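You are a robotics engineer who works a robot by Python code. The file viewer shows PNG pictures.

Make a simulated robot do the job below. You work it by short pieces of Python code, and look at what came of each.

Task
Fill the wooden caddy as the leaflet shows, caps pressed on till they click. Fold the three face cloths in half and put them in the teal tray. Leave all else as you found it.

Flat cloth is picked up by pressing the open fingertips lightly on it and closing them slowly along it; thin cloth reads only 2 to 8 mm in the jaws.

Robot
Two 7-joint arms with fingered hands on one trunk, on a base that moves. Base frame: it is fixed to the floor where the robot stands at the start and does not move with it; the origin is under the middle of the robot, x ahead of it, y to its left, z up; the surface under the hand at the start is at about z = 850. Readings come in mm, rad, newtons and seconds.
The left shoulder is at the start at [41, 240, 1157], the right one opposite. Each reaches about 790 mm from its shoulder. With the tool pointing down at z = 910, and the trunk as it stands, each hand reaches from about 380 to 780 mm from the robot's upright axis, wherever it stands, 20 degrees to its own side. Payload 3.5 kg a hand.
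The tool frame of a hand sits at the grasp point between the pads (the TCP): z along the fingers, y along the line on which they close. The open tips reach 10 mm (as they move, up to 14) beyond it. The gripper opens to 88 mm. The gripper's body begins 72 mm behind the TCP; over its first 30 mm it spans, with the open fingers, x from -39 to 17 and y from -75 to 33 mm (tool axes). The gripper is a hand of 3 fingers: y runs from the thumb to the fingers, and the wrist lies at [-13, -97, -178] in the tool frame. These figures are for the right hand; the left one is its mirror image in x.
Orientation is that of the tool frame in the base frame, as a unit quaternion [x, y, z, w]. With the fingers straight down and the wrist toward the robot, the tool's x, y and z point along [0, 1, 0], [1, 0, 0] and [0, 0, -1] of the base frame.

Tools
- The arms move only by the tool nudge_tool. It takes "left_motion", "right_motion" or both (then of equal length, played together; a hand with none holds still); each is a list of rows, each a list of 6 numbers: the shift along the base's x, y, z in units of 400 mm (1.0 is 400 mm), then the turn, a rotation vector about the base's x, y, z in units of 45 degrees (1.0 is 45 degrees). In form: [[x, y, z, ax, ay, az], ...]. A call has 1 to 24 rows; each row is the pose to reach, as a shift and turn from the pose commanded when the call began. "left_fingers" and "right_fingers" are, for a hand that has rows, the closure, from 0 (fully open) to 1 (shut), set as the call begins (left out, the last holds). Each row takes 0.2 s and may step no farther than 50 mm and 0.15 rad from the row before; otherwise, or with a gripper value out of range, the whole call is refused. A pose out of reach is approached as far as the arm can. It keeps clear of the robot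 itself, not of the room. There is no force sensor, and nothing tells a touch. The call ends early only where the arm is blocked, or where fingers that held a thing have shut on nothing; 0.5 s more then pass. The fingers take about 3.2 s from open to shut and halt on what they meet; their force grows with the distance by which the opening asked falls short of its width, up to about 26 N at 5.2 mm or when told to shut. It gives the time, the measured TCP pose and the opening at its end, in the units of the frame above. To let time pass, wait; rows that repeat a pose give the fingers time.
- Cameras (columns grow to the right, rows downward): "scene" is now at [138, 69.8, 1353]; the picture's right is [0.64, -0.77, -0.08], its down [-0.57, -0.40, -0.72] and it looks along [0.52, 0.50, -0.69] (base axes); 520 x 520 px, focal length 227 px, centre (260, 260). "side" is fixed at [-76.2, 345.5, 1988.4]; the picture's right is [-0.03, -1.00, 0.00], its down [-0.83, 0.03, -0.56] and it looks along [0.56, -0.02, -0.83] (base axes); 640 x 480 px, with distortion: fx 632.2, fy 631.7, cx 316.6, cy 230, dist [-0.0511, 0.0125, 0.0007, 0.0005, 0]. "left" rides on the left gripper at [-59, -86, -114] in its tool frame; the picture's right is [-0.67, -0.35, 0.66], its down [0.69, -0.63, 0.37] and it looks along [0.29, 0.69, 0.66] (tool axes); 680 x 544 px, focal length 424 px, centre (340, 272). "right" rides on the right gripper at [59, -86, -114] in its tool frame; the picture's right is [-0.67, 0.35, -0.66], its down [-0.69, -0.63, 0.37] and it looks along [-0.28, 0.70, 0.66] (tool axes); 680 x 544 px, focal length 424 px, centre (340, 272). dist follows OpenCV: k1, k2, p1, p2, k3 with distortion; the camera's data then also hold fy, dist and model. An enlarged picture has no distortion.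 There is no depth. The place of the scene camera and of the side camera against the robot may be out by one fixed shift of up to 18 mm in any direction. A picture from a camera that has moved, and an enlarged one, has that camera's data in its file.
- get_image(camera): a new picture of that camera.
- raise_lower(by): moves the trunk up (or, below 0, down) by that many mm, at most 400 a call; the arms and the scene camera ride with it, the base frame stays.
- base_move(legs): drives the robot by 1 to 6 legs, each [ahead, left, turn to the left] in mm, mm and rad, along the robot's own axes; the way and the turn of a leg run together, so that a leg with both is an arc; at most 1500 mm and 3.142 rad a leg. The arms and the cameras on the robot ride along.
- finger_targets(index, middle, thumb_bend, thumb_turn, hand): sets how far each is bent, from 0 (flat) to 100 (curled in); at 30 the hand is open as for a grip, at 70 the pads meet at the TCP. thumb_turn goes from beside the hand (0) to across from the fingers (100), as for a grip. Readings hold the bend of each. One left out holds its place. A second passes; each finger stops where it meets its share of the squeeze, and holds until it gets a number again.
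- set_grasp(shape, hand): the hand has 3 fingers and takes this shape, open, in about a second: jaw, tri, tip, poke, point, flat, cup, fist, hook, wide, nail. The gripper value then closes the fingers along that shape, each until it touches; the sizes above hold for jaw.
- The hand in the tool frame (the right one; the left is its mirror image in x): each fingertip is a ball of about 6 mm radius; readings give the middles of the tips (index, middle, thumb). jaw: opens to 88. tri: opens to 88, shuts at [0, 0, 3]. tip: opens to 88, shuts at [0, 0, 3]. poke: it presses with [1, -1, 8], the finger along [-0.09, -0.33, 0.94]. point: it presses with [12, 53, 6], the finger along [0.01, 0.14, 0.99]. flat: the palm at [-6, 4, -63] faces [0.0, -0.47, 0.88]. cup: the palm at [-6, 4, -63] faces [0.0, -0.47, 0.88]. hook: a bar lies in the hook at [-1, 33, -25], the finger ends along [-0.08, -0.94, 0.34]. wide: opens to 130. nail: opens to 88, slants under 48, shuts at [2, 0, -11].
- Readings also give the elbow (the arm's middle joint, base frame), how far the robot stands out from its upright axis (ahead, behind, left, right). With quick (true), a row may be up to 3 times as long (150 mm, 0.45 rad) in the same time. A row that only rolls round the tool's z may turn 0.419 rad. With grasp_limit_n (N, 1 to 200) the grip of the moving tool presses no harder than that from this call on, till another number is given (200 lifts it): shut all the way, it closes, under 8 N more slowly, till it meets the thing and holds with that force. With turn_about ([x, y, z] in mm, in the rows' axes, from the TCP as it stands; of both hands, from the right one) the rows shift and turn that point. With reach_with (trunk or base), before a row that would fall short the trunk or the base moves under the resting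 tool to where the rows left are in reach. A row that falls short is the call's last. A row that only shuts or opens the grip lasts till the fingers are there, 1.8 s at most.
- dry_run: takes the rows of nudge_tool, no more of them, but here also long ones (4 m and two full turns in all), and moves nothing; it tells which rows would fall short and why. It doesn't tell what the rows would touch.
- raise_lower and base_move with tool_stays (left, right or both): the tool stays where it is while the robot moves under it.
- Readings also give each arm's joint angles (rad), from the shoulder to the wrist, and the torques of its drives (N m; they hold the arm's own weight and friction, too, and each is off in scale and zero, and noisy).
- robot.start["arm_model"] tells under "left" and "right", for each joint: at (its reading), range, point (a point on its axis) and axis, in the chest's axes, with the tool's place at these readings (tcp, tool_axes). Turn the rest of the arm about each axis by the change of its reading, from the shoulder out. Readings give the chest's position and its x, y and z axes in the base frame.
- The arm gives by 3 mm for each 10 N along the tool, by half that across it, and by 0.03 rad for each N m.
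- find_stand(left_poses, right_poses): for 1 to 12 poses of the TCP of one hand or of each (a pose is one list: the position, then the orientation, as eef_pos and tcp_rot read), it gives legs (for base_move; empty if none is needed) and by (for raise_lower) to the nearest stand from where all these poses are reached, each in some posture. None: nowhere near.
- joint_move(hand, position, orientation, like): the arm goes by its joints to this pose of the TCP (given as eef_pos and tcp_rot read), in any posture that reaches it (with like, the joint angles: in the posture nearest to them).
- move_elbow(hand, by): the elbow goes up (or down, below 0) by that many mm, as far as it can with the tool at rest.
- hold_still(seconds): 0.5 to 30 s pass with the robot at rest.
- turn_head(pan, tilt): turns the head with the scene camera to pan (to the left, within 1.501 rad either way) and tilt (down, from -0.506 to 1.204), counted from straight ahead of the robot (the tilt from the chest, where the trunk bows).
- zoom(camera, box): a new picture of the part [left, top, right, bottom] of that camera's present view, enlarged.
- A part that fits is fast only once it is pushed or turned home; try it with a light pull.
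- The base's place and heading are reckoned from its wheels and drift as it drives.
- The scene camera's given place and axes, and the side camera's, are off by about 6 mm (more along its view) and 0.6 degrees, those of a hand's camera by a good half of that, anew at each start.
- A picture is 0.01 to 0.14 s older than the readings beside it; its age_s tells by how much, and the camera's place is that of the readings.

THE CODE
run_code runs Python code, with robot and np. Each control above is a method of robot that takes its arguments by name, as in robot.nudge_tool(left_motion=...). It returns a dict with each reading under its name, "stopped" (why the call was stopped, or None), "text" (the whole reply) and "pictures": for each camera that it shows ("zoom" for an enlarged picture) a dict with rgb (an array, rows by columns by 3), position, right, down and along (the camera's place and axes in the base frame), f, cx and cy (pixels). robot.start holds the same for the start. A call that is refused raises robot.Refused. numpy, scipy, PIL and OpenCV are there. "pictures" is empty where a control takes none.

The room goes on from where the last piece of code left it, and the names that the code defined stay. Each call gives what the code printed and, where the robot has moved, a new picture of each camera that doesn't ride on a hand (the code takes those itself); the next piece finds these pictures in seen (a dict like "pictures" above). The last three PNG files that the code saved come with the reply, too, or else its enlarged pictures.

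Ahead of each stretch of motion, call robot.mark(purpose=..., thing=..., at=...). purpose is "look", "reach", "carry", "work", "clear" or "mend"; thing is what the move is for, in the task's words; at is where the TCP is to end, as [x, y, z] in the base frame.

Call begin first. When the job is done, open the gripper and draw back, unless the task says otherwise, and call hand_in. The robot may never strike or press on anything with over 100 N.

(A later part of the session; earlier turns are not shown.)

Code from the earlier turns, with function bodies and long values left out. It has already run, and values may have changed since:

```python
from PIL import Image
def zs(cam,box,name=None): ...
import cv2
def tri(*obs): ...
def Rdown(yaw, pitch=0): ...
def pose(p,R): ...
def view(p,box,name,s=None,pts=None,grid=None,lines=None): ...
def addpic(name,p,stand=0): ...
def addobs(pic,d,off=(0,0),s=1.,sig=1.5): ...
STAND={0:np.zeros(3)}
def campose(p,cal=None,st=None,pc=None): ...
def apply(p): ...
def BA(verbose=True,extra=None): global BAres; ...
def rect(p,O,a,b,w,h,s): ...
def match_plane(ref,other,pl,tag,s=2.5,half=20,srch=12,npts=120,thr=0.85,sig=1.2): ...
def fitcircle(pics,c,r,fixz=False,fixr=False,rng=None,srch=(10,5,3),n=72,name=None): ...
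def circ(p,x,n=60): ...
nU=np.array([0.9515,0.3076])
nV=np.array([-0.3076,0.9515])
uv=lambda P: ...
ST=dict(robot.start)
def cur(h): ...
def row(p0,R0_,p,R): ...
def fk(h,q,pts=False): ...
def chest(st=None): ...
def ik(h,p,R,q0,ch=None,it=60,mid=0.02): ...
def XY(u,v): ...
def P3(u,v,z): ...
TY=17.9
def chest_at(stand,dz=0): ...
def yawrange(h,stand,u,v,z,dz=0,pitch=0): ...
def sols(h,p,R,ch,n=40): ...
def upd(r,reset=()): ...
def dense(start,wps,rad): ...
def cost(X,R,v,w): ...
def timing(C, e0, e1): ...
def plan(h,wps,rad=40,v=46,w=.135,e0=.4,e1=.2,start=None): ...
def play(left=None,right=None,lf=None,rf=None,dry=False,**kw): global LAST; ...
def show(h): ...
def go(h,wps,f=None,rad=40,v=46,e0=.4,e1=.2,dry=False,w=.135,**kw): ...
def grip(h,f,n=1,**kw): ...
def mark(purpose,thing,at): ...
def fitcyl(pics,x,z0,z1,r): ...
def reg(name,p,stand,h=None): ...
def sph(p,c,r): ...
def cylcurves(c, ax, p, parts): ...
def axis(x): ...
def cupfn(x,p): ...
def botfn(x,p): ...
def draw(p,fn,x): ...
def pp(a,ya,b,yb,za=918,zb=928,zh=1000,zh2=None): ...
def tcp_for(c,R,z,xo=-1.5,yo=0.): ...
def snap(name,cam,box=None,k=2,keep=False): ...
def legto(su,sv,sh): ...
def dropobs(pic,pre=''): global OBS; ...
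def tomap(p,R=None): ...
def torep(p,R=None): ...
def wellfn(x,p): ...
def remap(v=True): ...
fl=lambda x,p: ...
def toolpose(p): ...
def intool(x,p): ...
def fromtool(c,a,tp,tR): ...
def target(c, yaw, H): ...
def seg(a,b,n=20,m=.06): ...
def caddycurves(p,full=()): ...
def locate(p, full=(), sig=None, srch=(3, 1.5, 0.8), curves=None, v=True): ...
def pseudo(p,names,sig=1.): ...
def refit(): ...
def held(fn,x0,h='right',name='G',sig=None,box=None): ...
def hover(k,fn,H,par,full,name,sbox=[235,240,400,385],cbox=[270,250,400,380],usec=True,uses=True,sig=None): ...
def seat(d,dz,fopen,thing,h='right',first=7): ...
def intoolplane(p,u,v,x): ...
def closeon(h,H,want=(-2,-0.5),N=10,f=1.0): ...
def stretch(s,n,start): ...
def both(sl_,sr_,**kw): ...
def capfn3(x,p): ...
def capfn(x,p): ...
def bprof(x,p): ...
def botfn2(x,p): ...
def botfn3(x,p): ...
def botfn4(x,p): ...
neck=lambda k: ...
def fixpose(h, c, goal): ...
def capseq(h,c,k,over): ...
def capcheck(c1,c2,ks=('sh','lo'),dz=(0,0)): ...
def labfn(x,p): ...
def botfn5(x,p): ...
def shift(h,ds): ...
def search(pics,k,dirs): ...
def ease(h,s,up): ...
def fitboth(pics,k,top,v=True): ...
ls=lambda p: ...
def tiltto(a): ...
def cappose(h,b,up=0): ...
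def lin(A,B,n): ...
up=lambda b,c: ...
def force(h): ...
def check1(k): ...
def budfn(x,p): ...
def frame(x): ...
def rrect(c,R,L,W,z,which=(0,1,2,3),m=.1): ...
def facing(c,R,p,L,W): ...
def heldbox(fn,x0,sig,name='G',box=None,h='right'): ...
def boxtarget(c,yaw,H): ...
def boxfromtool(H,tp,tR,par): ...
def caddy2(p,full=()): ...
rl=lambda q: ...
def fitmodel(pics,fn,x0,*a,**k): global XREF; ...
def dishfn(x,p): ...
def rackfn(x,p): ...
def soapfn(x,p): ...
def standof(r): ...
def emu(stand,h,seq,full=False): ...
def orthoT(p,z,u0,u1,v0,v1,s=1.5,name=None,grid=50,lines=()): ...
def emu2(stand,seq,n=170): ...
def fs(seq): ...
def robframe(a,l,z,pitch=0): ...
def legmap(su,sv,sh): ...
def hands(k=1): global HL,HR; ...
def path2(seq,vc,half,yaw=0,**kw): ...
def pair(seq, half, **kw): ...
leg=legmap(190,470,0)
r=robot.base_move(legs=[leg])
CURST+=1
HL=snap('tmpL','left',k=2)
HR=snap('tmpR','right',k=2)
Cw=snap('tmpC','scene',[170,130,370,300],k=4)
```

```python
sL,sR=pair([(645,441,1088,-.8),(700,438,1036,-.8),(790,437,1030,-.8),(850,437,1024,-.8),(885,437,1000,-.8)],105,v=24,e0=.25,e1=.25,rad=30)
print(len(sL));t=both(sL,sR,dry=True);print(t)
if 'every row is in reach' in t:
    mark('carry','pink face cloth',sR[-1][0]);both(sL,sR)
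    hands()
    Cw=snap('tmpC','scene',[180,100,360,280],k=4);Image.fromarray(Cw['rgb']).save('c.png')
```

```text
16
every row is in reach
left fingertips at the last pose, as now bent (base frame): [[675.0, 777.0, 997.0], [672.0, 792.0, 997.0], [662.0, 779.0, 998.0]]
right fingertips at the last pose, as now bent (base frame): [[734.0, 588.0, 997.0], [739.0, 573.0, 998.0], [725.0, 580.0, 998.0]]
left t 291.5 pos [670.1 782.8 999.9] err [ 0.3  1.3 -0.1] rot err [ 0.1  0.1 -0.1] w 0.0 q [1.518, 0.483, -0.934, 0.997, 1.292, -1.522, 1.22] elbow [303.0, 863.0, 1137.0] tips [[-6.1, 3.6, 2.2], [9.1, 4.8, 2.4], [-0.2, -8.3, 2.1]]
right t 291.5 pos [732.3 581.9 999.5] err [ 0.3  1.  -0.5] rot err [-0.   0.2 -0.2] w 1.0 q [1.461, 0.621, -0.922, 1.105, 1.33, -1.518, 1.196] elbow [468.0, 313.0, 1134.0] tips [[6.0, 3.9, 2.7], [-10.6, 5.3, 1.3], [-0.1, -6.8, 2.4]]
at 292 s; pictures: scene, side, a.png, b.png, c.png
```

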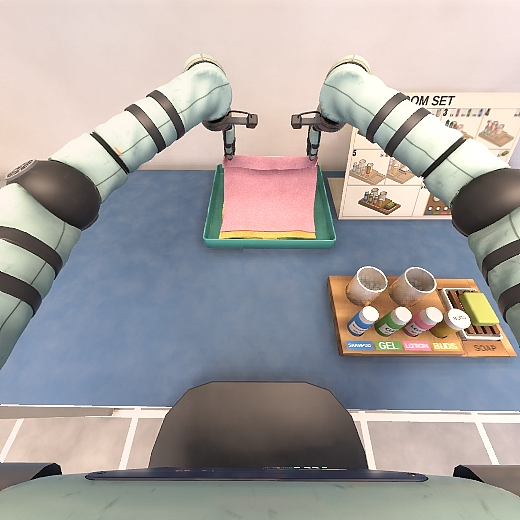

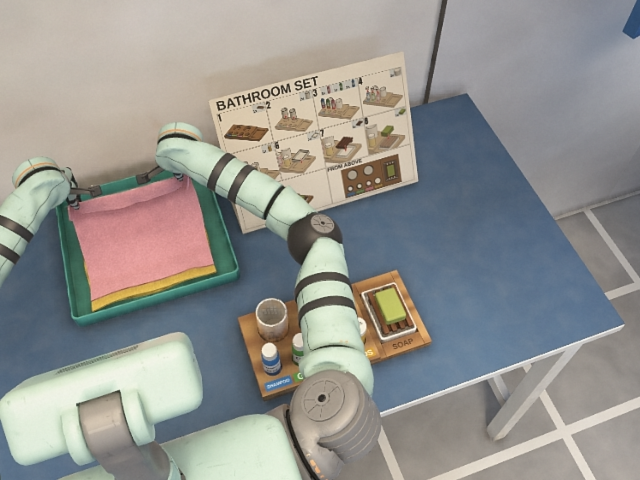

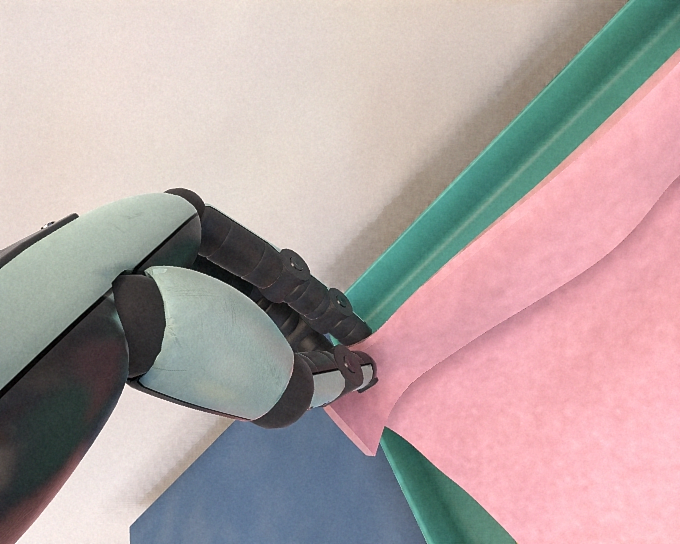

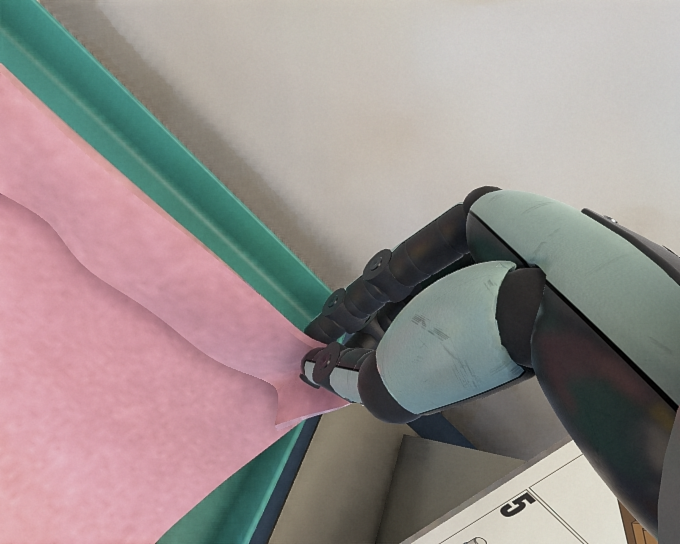

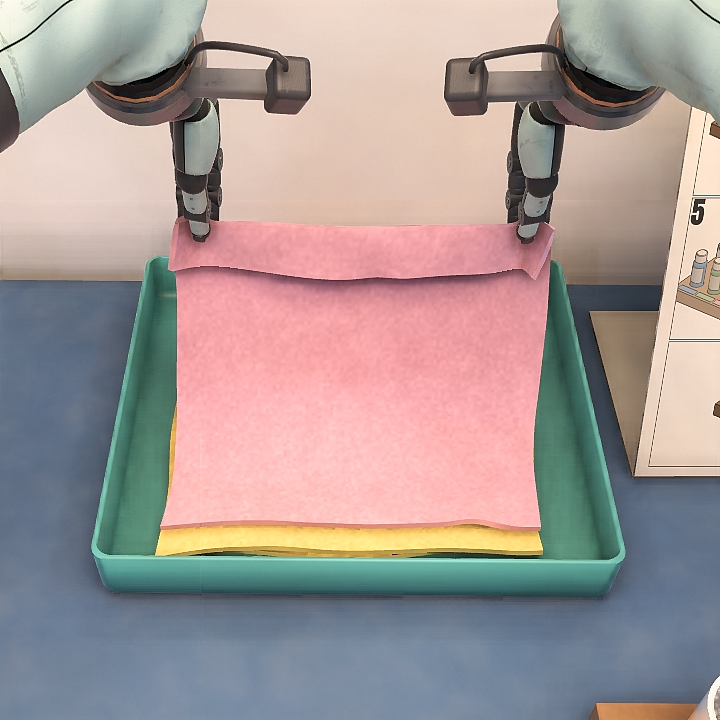

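```python
sL,sR=pair([(915,437,972,-.8),(936,437,945,-.8),(895,437,942,-.8),(850,437,932,-.8)],105,v=20,e0=.3,e1=.3,rad=15)
print(len(sL),[(round(uv(tomap(a[0]))[0]),round(a[0][2])) for a in sL]);t=both(sL,sR,dry=True);print(t)
if 'every row is in reach' in t:
    mark('work','pink face cloth',sR[-1][0]);both(sL,sR)
    Cw=snap('tmpC','scene',[180,120,360,270],k=4);Image.fromarray(Cw['rgb']).save('a.png')
    orthoT(Cw,870,660,1000,250,630,2.3,'b.png',grid=20)
    Sx=snap('tmpS','side',[40,150,260,335],k=3);orthoT(Sx,870,660,1000,250,630,2.3,'c.png',grid=20)
```

```text
11 [(890, 996), (899, 989), (912, 976), (923, 963), (931, 948), (915, 943), (897, 942), (880, 938), (866, 935), (857, 933), (851, 932)]
every row is in reach
left fingertips at the last pose, as now bent (base frame): [[642.0, 767.0, 929.0], [638.0, 781.0, 929.0], [629.0, 768.0, 930.0]]
right fingertips at the last pose, as now bent (base frame): [[700.0, 577.0, 929.0], [706.0, 562.0, 930.0], [692.0, 568.0, 930.0]]
left t 294.4 pos [636.3 771.7 931.6] err [-0.2  1.  -0.4] rot err [0.2 0.  0. ] w 0.0 q [1.346, 0.527, -0.962, 1.227, 1.173, -1.515, 1.367] elbow [282.0, 887.0, 1090.0] tips [[-6.1, 3.6, 2.2], [9.1, 4.8, 2.4], [-0.2, -8.3, 2.1]]
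right t 294.4 pos [698.  570.7 931.7] err [-0.7  0.6 -0.3] rot err [ 0.  -0.2 -0.2] w 1.0 q [1.292, 0.668, -0.944, 1.325, 1.206, -1.489, 1.332] elbow [461.0, 281.0, 1090.0] tips [[6.0, 3.9, 2.7], [-10.6, 5.3, 1.3], [-0.1, -6.8, 2.4]]
at 295 s; pictures: scene, side, a.png, b.png, c.png
```

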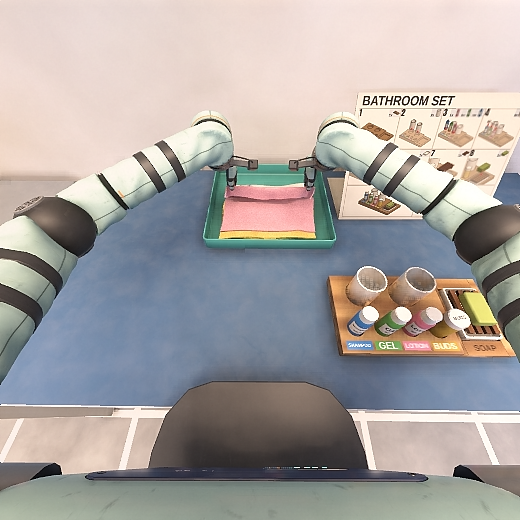

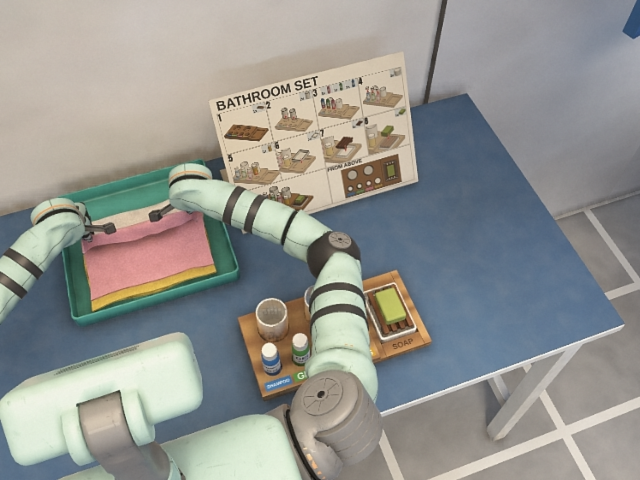

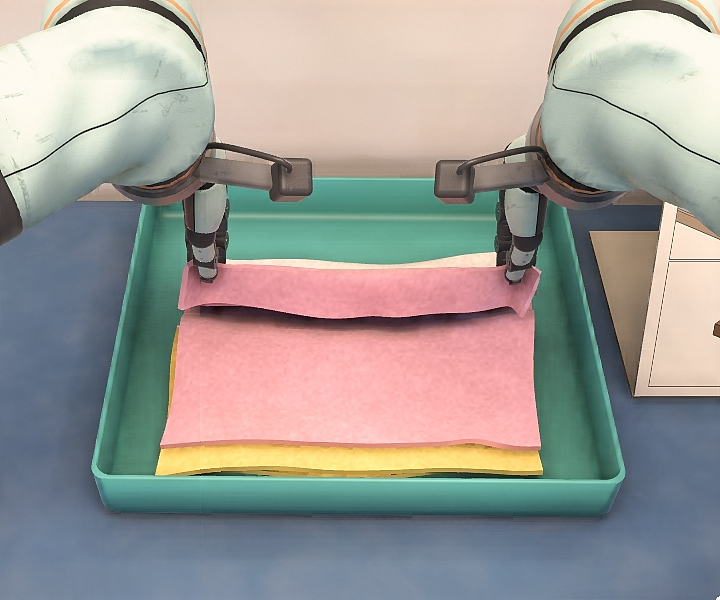

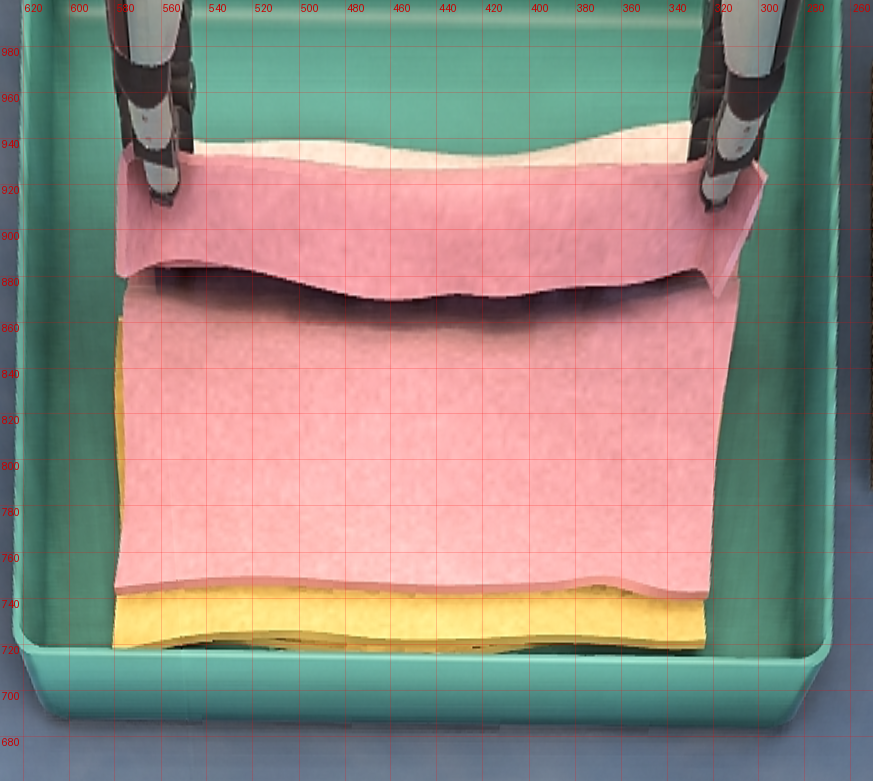

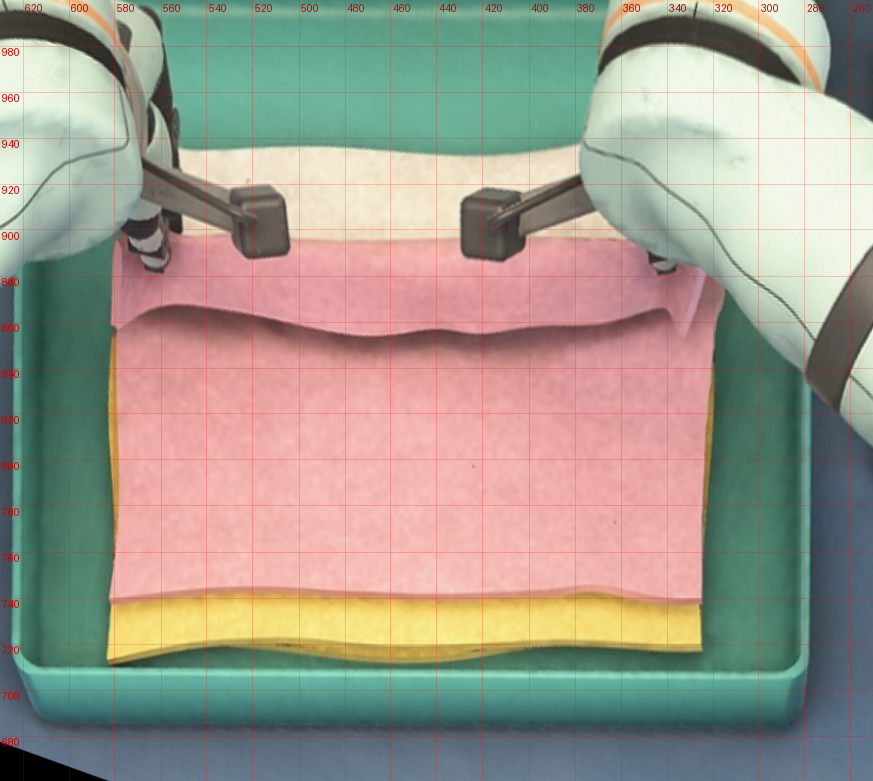

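```python
sL,sR=pair([(810,443,920,-.5),(786,445,908,-.3),(786,445,892,-.3)],105,v=18,e0=.3,e1=.25,rad=12)
print(len(sL),[(round(uv(tomap(a[0]))[0]),round(a[0][2])) for a in sL]);t=both(sL,sR,dry=True);print(t)
if 'every row is in reach' in t:
    mark('work','pink face cloth',sR[-1][0]);both(sL,sR)
    Cw=snap('tmpC','scene',[180,130,360,270],k=4);Image.fromarray(Cw['rgb']).save('a.png')
    HL=snap('tmpL','left',k=1);Image.fromarray(HL['rgb']).save('b.png')
    Sx=snap('tmpS','side',[40,150,260,335],k=3);orthoT(Sx,874,660,1000,250,630,2.3,'c.png',grid=20)
```

```text
8 [(847, 931), (838, 928), (823, 924), (809, 919), (795, 912), (788, 903), (787, 896), (787, 892)]
every row is in reach
left fingertips at the last pose, as now bent (base frame): [[578.0, 754.0, 889.0], [574.0, 769.0, 889.0], [565.0, 755.0, 890.0]]
right fingertips at the last pose, as now bent (base frame): [[638.0, 566.0, 889.0], [644.0, 551.0, 890.0], [629.0, 556.0, 890.0]]
left t 297.2 pos [571.5 758.9 892.5] err [-0.8  0.7  0.5] rot err [ 0.1 -0.1 -0. ] w 0.0 q [1.211, 0.641, -1.023, 1.571, 1.126, -1.607, 1.613] elbow [249.0, 922.0, 1062.0] tips [[-6.1, 3.6, 2.2], [9.1, 4.8, 2.4], [-0.2, -8.3, 2.1]]
right t 297.2 pos [635.7 558.7 892.2] err [-0.5  0.5  0.2] rot err [ 0.   0.  -0.2] w 1.0 q [1.171, 0.75, -1.004, 1.623, 1.14, -1.55, 1.548] elbow [450.0, 245.0, 1066.0] tips [[6.0, 3.9, 2.7], [-10.6, 5.3, 1.3], [0.6, -6.4, 2.1]]
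at 297 s; pictures: scene, side, a.png, b.png, c.png
```

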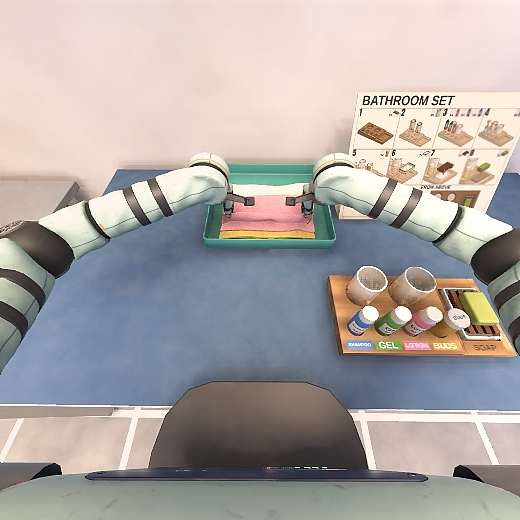

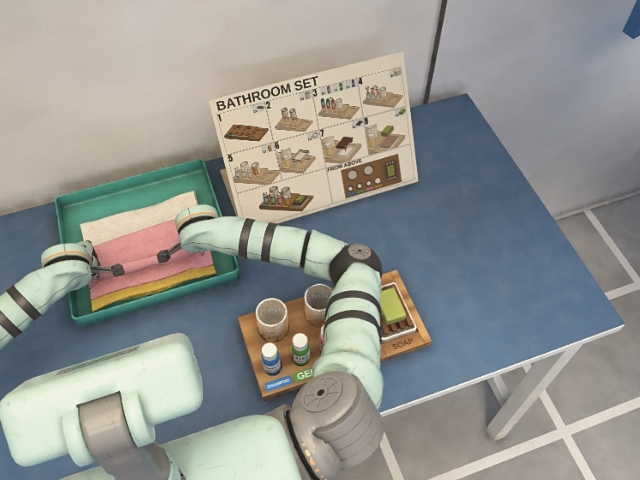

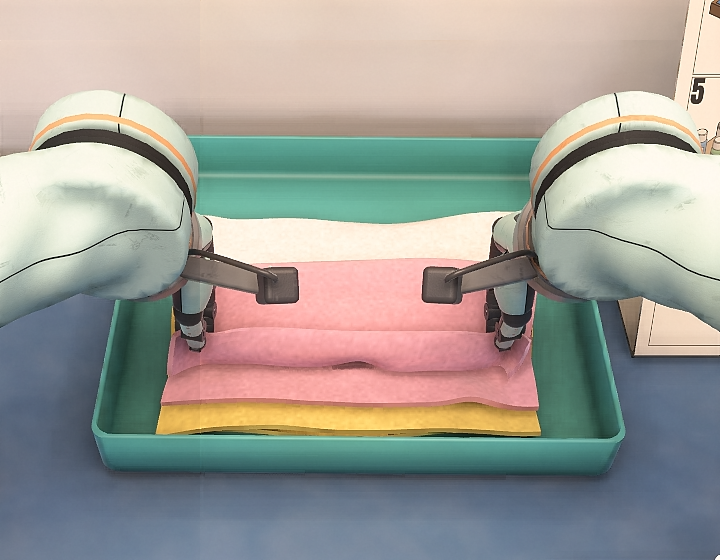

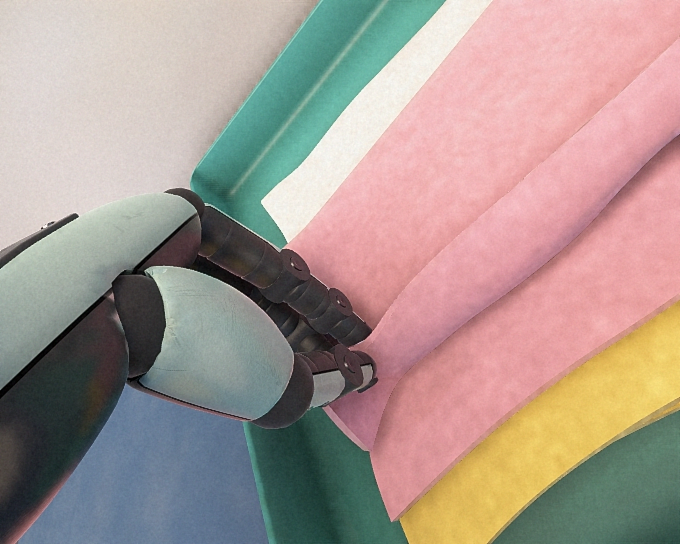

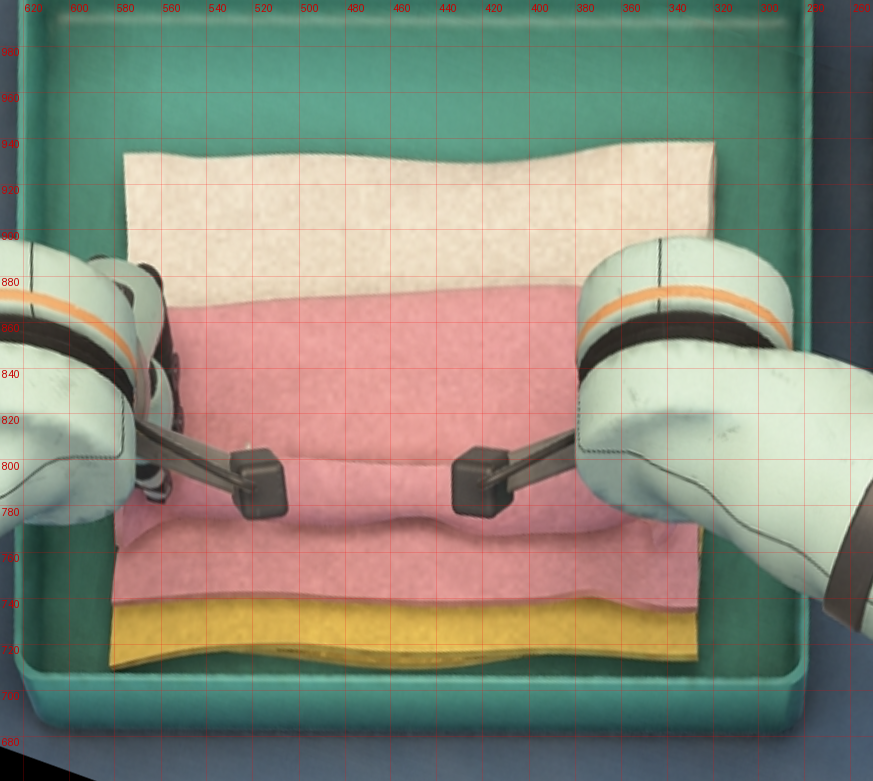

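```python
HL=snap('tmpL','left',[300,20,680,544],k=2);Image.fromarray(HL['rgb']).save('a.png')
HR=snap('tmpR','right',[0,20,380,544],k=2);Image.fromarray(HR['rgb']).save('b.png')
c=zs('scene',[215,195,325,245],'c.png')
```

```text
at 297 s; pictures: a.png, b.png, c.png
```

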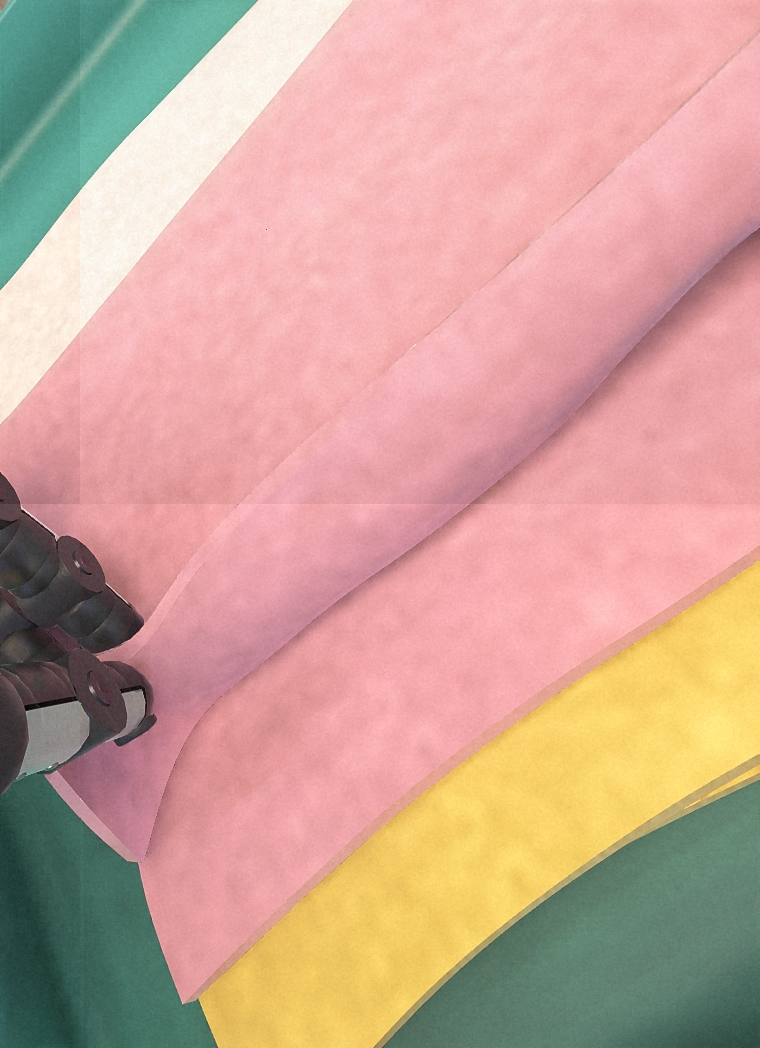

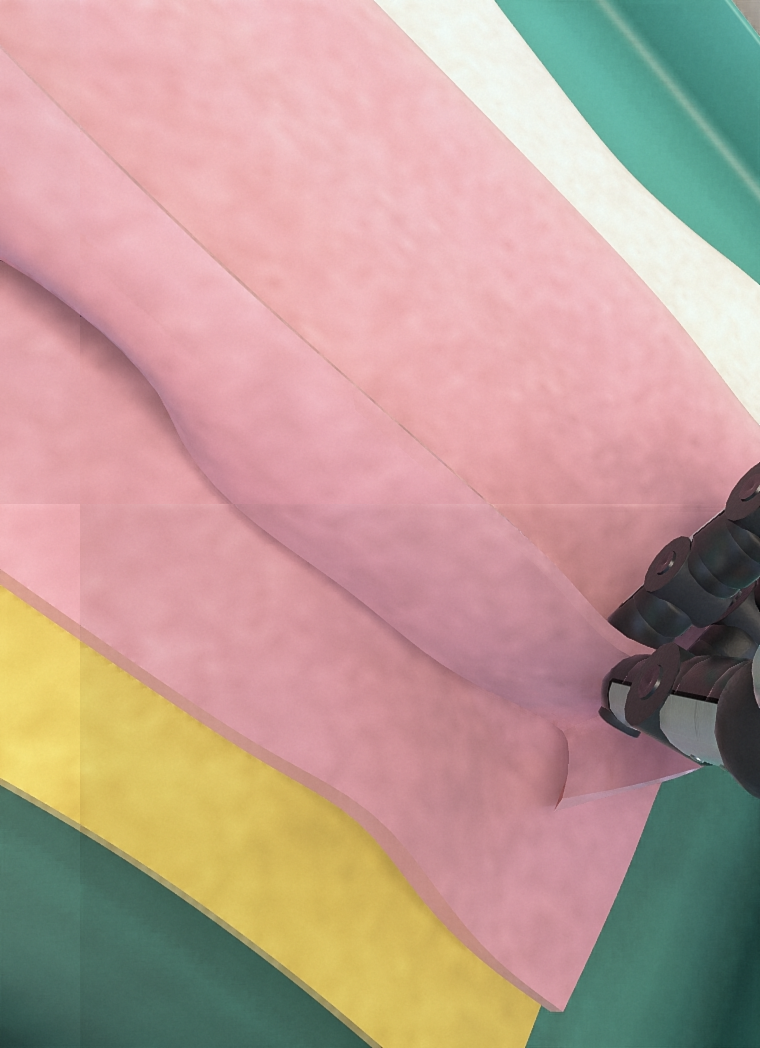

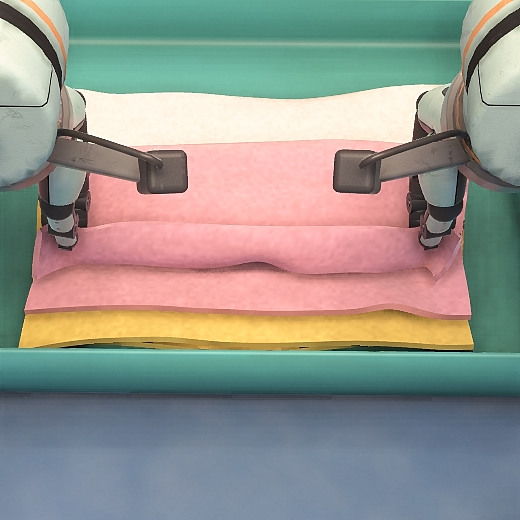

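```python
def sweep(A,B,u,v,zs_,hw=(7,14),s=3):
    out=[]
    for z in zs_:
        ims=[]
        for p in(A,B):
            im,_=rect(p,P3(u+hw[0],v+hw[1],z),np.r_[-nV,0],np.r_[-nU,0],2*hw[1],2*hw[0],s)
            g=im.astype(np.float32).mean(2);g=cv2.GaussianBlur(g,(0,0),1.5)-cv2.GaussianBlur(g,(0,0),8);ims.append(g-g.mean())
        out.append(float((ims[0]*ims[1]).sum()/np.sqrt((ims[0]**2).sum()*(ims[1]**2).sum()+1e-9)))
    i=int(np.argmax(out));return zs_[i],round(out[i],2)
Z=np.arange(855,915,.5)
for u in(725,752,760,780,800,815,830,845,855,900):
    print(u,[sweep(HL,HR,u,v,Z) for v in(425,445,465)])
```

```text
725 [(np.float64(855.0), 0.0), (np.float64(855.0), 0.0), (np.float64(855.0), 0.0)]
752 [(np.float64(855.0), 0.0), (np.float64(914.0), 0.06), (np.float64(855.0), 0.0)]
760 [(np.float64(892.5), 0.14), (np.float64(899.5), 0.14), (np.float64(892.5), 0.09)]
780 [(np.float64(875.0), 0.24), (np.float64(897.0), 0.81), (np.float64(883.5), 0.22)]
800 [(np.float64(883.0), 0.68), (np.float64(884.0), 0.84), (np.float64(868.0), 0.25)]
815 [(np.float64(859.5), 0.35), (np.float64(888.0), 0.83), (np.float64(887.0), 0.3)]
830 [(np.float64(865.0), 0.26), (np.float64(889.0), 0.86), (np.float64(893.0), 0.32)]
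845 [(np.float64(896.0), 0.21), (np.float64(895.0), 0.7), (np.float64(856.5), 0.3)]
855 [(np.float64(902.5), 0.18), (np.float64(892.0), 0.85), (np.float64(855.5), 0.21)]
900 [(np.float64(891.5), 0.48), (np.float64(868.0), 0.9), (np.float64(860.0), 0.84)]
at 297 s; pictures: none, as the robot has not moved
```

```python
sL,sR=pair([(792,445,915,-.3,-10),(806,445,934,-.3,-32)],105.5,v=18,e0=.3,e1=.3,rad=12)
print(len(sL));t=both(sL,sR,dry=True);print(t)
if 'every row is in reach' in t:
    mark('mend','pink face cloth',sR[-1][0]);both(sL,sR)
    HL=snap('tmpL','left',k=1);Image.fromarray(HL['rgb']).save('a.png')
    Cw=snap('tmpC','scene',[200,160,340,255],k=5);Image.fromarray(Cw['rgb']).save('b.png')
    Sx=snap('tmpS','side',[40,170,260,335],k=4);Image.fromarray(Sx['rgb']).save('c.png')
```

```text
7
every row is in reach
left fingertips at the last pose, as now bent (base frame): [[594.0, 760.0, 929.0], [591.0, 775.0, 929.0], [584.0, 762.0, 937.0]]
right fingertips at the last pose, as now bent (base frame): [[655.0, 571.0, 929.0], [661.0, 556.0, 929.0], [648.0, 563.0, 936.0]]
left t 299.7 pos [591.4 765.2 934.3] err [0.2 0.3 0.3] rot err [ 0.  -0.1 -0. ] w 0.0 q [1.511, 0.374, -0.922, 0.728, 1.782, -1.929, 1.218] elbow [312.0, 834.0, 1125.0] tips [[-6.1, 3.6, 2.2], [8.6, 3.8, 2.7], [-0.2, -8.3, 2.1]]
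right t 299.7 pos [655.3 563.5 933.8] err [-0.1 -0.4 -0.2] rot err [ 0.1 -0.2 -0.1] w 0.8 q [1.473, 0.496, -0.955, 0.833, 1.834, -1.923, 1.197] elbow [463.0, 350.0, 1124.0] tips [[6.0, 3.9, 2.7], [-10.6, 5.3, 1.3], [0.6, -6.4, 2.1]]
at 300 s; pictures: scene, side, a.png, b.png, c.png
```

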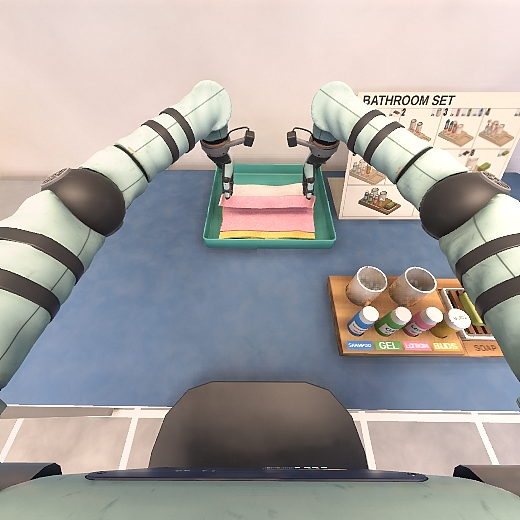

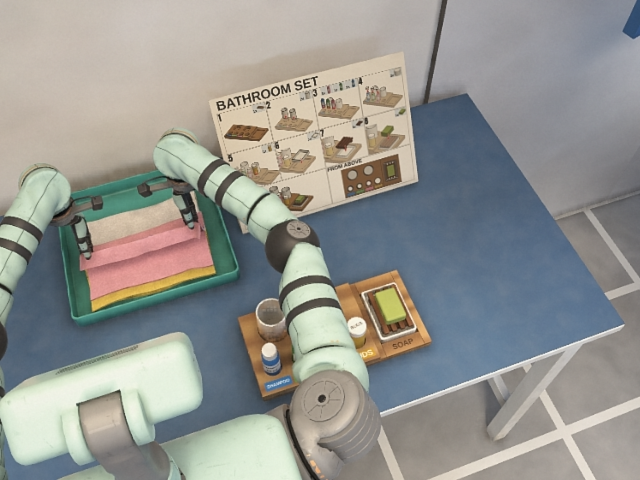

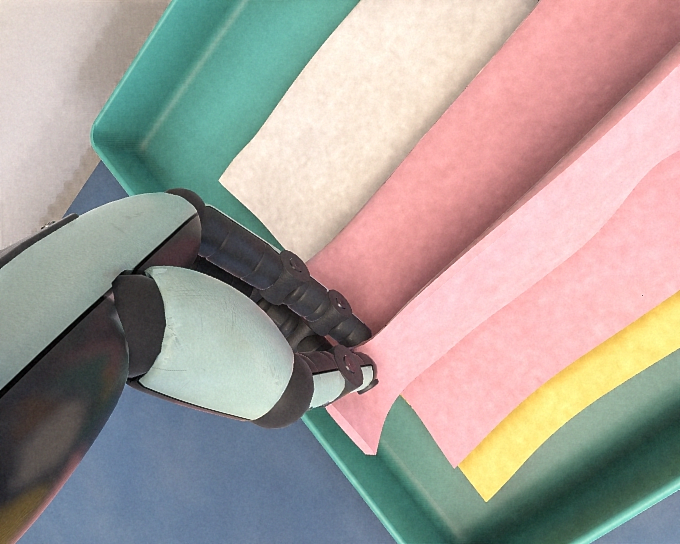

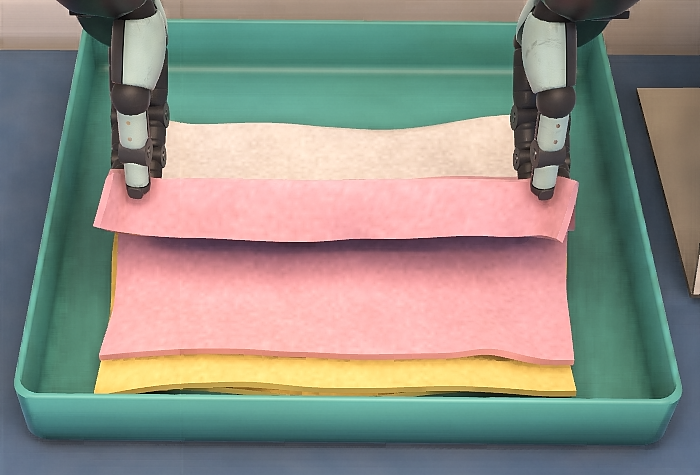

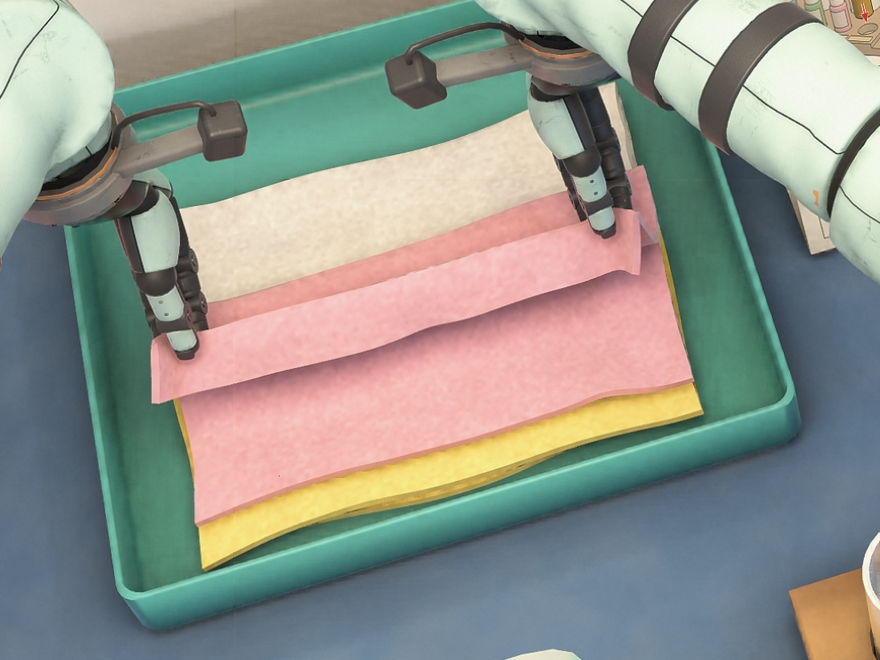

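```python
HL=snap('tmpL','left',[300,0,680,460],k=2);HR=snap('tmpR','right',[0,0,380,460],k=2)
Z=np.arange(855,955,.5)
for u in(745,755,765,772,778,784,790,796,802,810,820,830,840,850,858,866):
    print(u,[sweep(HL,HR,u,v,Z,hw=(3,16)) for v in(440,450)])
orthoT(HL,915,700,900,330,590,3.4,'a.png',grid=20);orthoT(HR,915,700,900,330,590,3.4,'b.png',grid=20)
orthoT(Cw,915,700,900,330,590,3.4,'c.png',grid=20)
```

```text
745 [(np.float64(860.5), 0.28), (np.float64(860.5), 0.28)]
755 [(np.float64(883.0), 0.29), (np.float64(883.0), 0.29)]
765 [(np.float64(905.0), 0.29), (np.float64(905.0), 0.29)]
772 [(np.float64(920.0), 0.3), (np.float64(887.5), 0.39)]
778 [(np.float64(889.5), 0.36), (np.float64(891.0), 0.35)]
784 [(np.float64(946.5), 0.3), (np.float64(892.0), 0.38)]
790 [(np.float64(910.0), 0.16), (np.float64(890.5), 0.27)]
796 [(np.float64(855.0), 0.41), (np.float64(878.0), 0.49)]
802 [(np.float64(928.0), 0.87), (np.float64(932.0), 0.85)]
810 [(np.float64(855.0), 0.97), (np.float64(862.5), 0.94)]
820 [(np.float64(889.5), 0.89), (np.float64(889.5), 0.93)]
830 [(np.float64(856.0), 0.75), (np.float64(889.0), 0.75)]
840 [(np.float64(888.5), 0.68), (np.float64(888.5), 0.67)]
850 [(np.float64(902.0), 0.75), (np.float64(901.5), 0.74)]
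858 [(np.float64(897.5), 0.91), (np.float64(896.5), 0.88)]
866 [(np.float64(873.5), 0.89), (np.float64(873.0), 0.89)]
at 300 s; pictures: a.png, b.png, c.png
```

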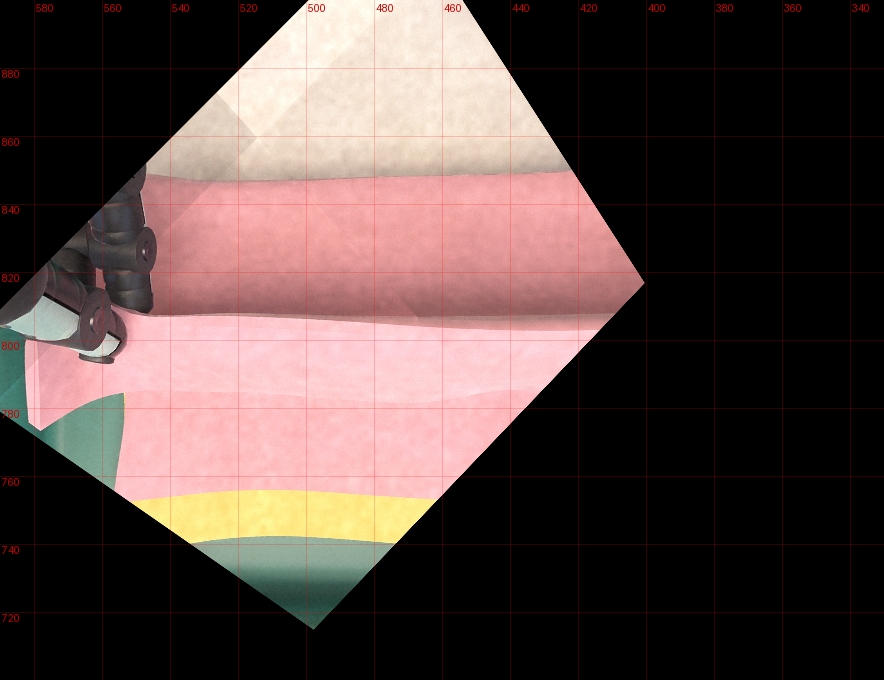

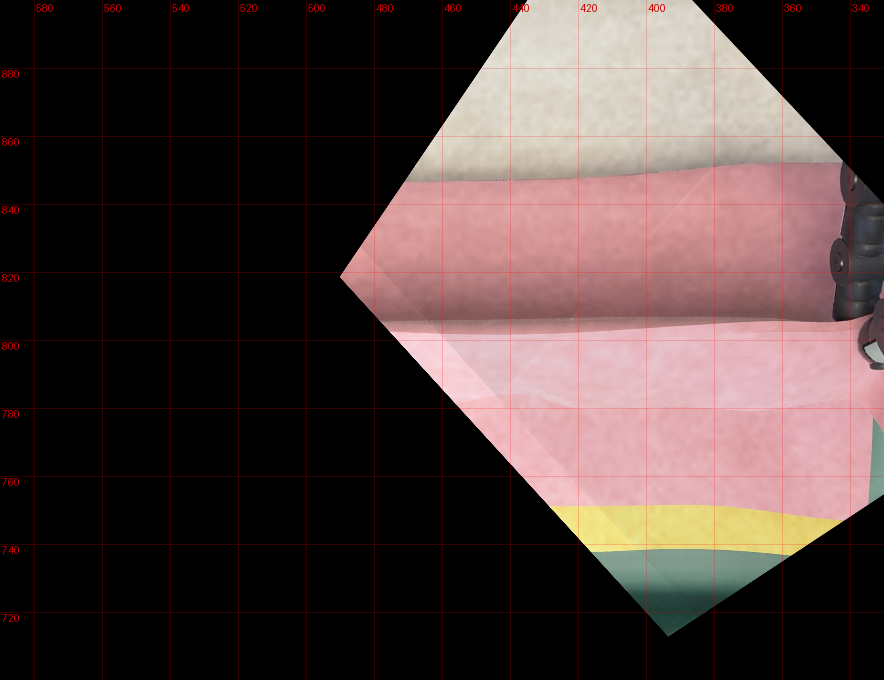

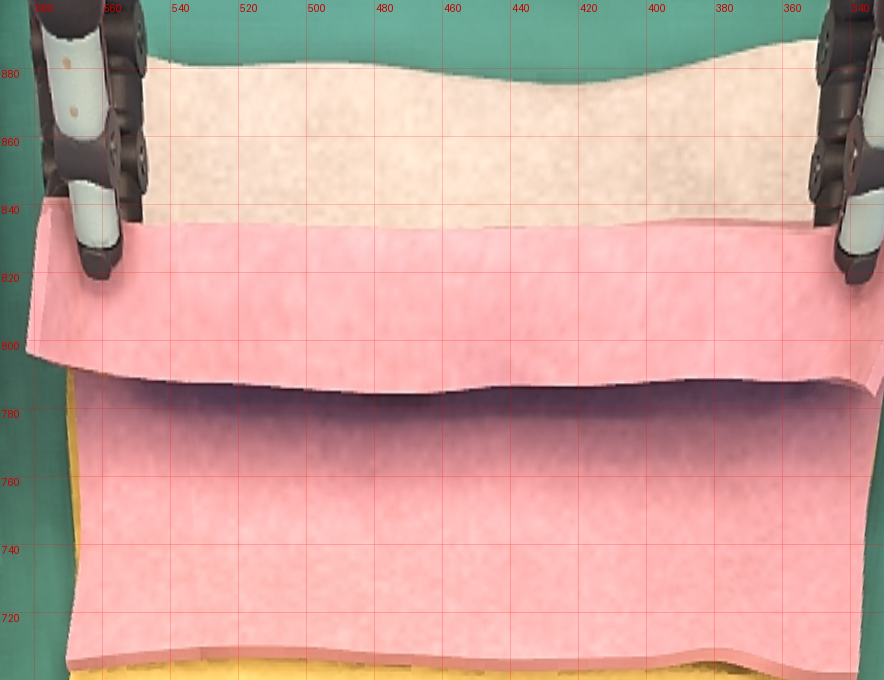

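```python
sL,sR=pair([(795,445,912,-.3,-32),(790,445,896,-.3,-32),(794,445,885,-.3,-16),(794,445,880,-.3,0)],105.5,v=14,e0=.3,e1=.3,rad=6)
print(len(sL),[(round(uv(tomap(a[0]))[0]),round(a[0][2])) for a in sL]);t=both(sL,sR,dry=True);print(t)
if 'every row is in reach' in t:
    mark('work','pink face cloth',sR[-1][0]);both(sL,sR)
    HL=snap('tmpL','left',k=1);Image.fromarray(HL['rgb']).save('a.png')
    HR=snap('tmpR','right',k=1);Image.fromarray(HR['rgb']).save('b.png')
    Cw=snap('tmpC','scene',[200,160,340,255],k=5);Image.fromarray(Cw['rgb']).save('c.png')
```

```text
10 [(805, 931), (801, 923), (795, 911), (792, 899), (792, 892), (794, 887), (794, 884), (795, 882), (795, 881), (795, 880)]
every row is in reach
left fingertips at the last pose, as now bent (base frame): [[585.0, 757.0, 877.0], [580.0, 771.0, 878.0], [572.0, 758.0, 878.0]]
right fingertips at the last pose, as now bent (base frame): [[646.0, 568.0, 877.0], [651.0, 553.0, 878.0], [637.0, 559.0, 878.0]]
left t 302.2 pos [577.4 760.8 881.8] err [-2.4 -0.4  1.8] rot err [-0.  -0.3 -0. ] w 0.0 q [1.216, 0.632, -1.047, 1.527, 1.103, -1.553, 1.59] elbow [251.0, 919.0, 1061.0] tips [[-6.6, 3.8, 4.0], [7.4, 4.4, 2.8], [-0.2, -8.3, 2.1]]
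right t 302.2 pos [642.1 560.4 881. ] err [-1.9  0.2  1. ] rot err [ 0.3 -0.  -0. ] w 1.0 q [1.164, 0.733, -1.009, 1.578, 1.112, -1.501, 1.513] elbow [449.0, 249.0, 1061.0] tips [[6.0, 3.9, 2.7], [-8.3, 4.8, 2.9], [0.6, -6.4, 2.1]]
at 302 s; pictures: scene, side, a.png, b.png, c.png
```

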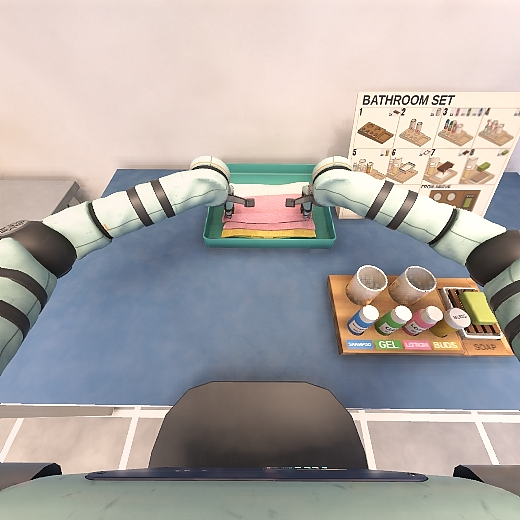

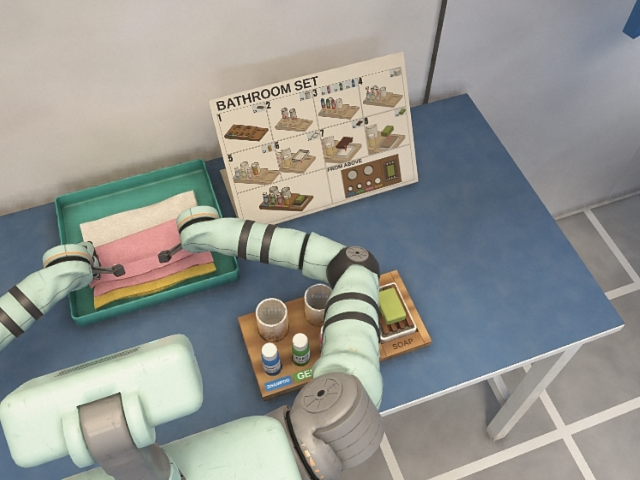

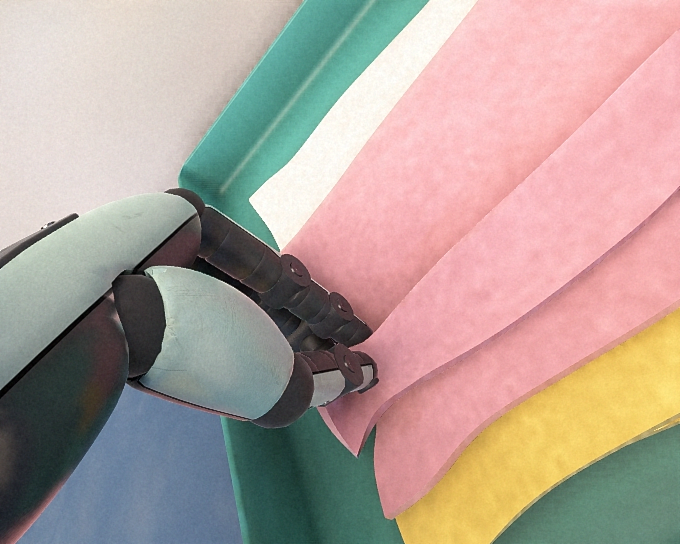

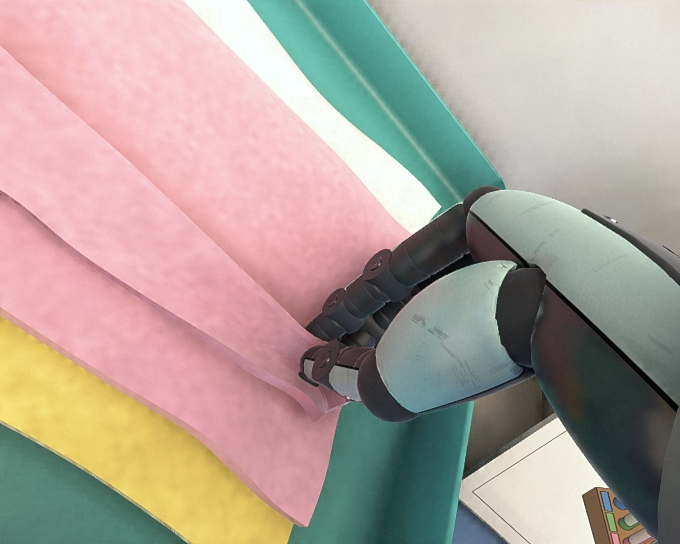

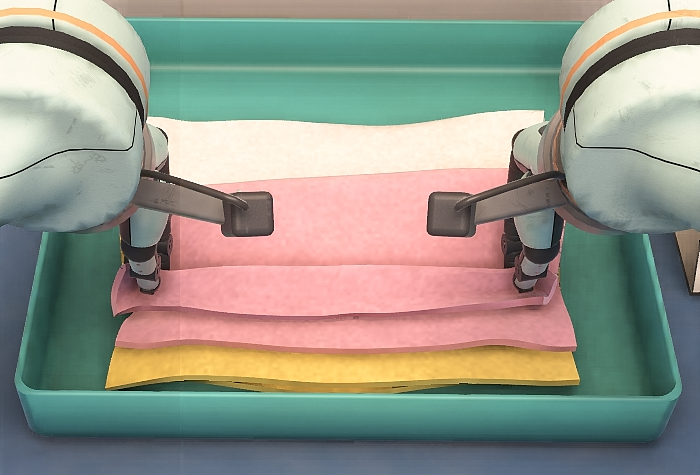

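```python
seq=[(792.5,880,0),(790,880,.5),(787,879.7,1),(784,879.4,1.5),(781.5,879.2,2),(779,879,2.5),(778,879,2.5),(778,879,2.5)]
sL=[torep(P3(u+.55,445+105.5,z),Rdown(TY-.3,p)) for u,z,p in seq];sR=[torep(P3(u-.55,445-105.5,z),Rdown(TY-.3,p)) for u,z,p in seq]
mark('work','pink face cloth',sR[-1][0]);play(left=sL,right=sR,lf=.6,rf=.6);show('left');show('right')
HL=snap('tmpL','left',k=1);Image.fromarray(HL['rgb']).save('a.png')
HR=snap('tmpR','right',k=1);Image.fromarray(HR['rgb']).save('b.png')
Cw=snap('tmpC','scene',[200,160,340,255],k=5);Image.fromarray(Cw['rgb']).save('c.png')
```

```text
left t 305.1 pos [564.1 756.9 879.4] err [-0.5  0.7  0.4] rot err [-0.2  0.1  0.1] w 18.7 q [1.18, 0.656, -1.054, 1.623, 1.047, -1.58, 1.665] elbow [242.0, 926.0, 1054.0] tips [[-4.2, 15.0, 3.4], [10.1, 16.6, 3.3], [-0.4, -11.9, 2.1]]
right t 305.1 pos [628.6 555.4 879. ] err [-0.2  0.2  0. ] rot err [-0.2  0.  -0. ] w 18.9 q [1.138, 0.768, -1.033, 1.676, 1.056, -1.515, 1.592] elbow [446.0, 236.0, 1059.0] tips [[4.9, 15.9, 3.6], [-10.0, 16.5, 2.4], [-0.2, -11.1, 2.0]]
at 305 s; pictures: scene, side, a.png, b.png, c.png
```

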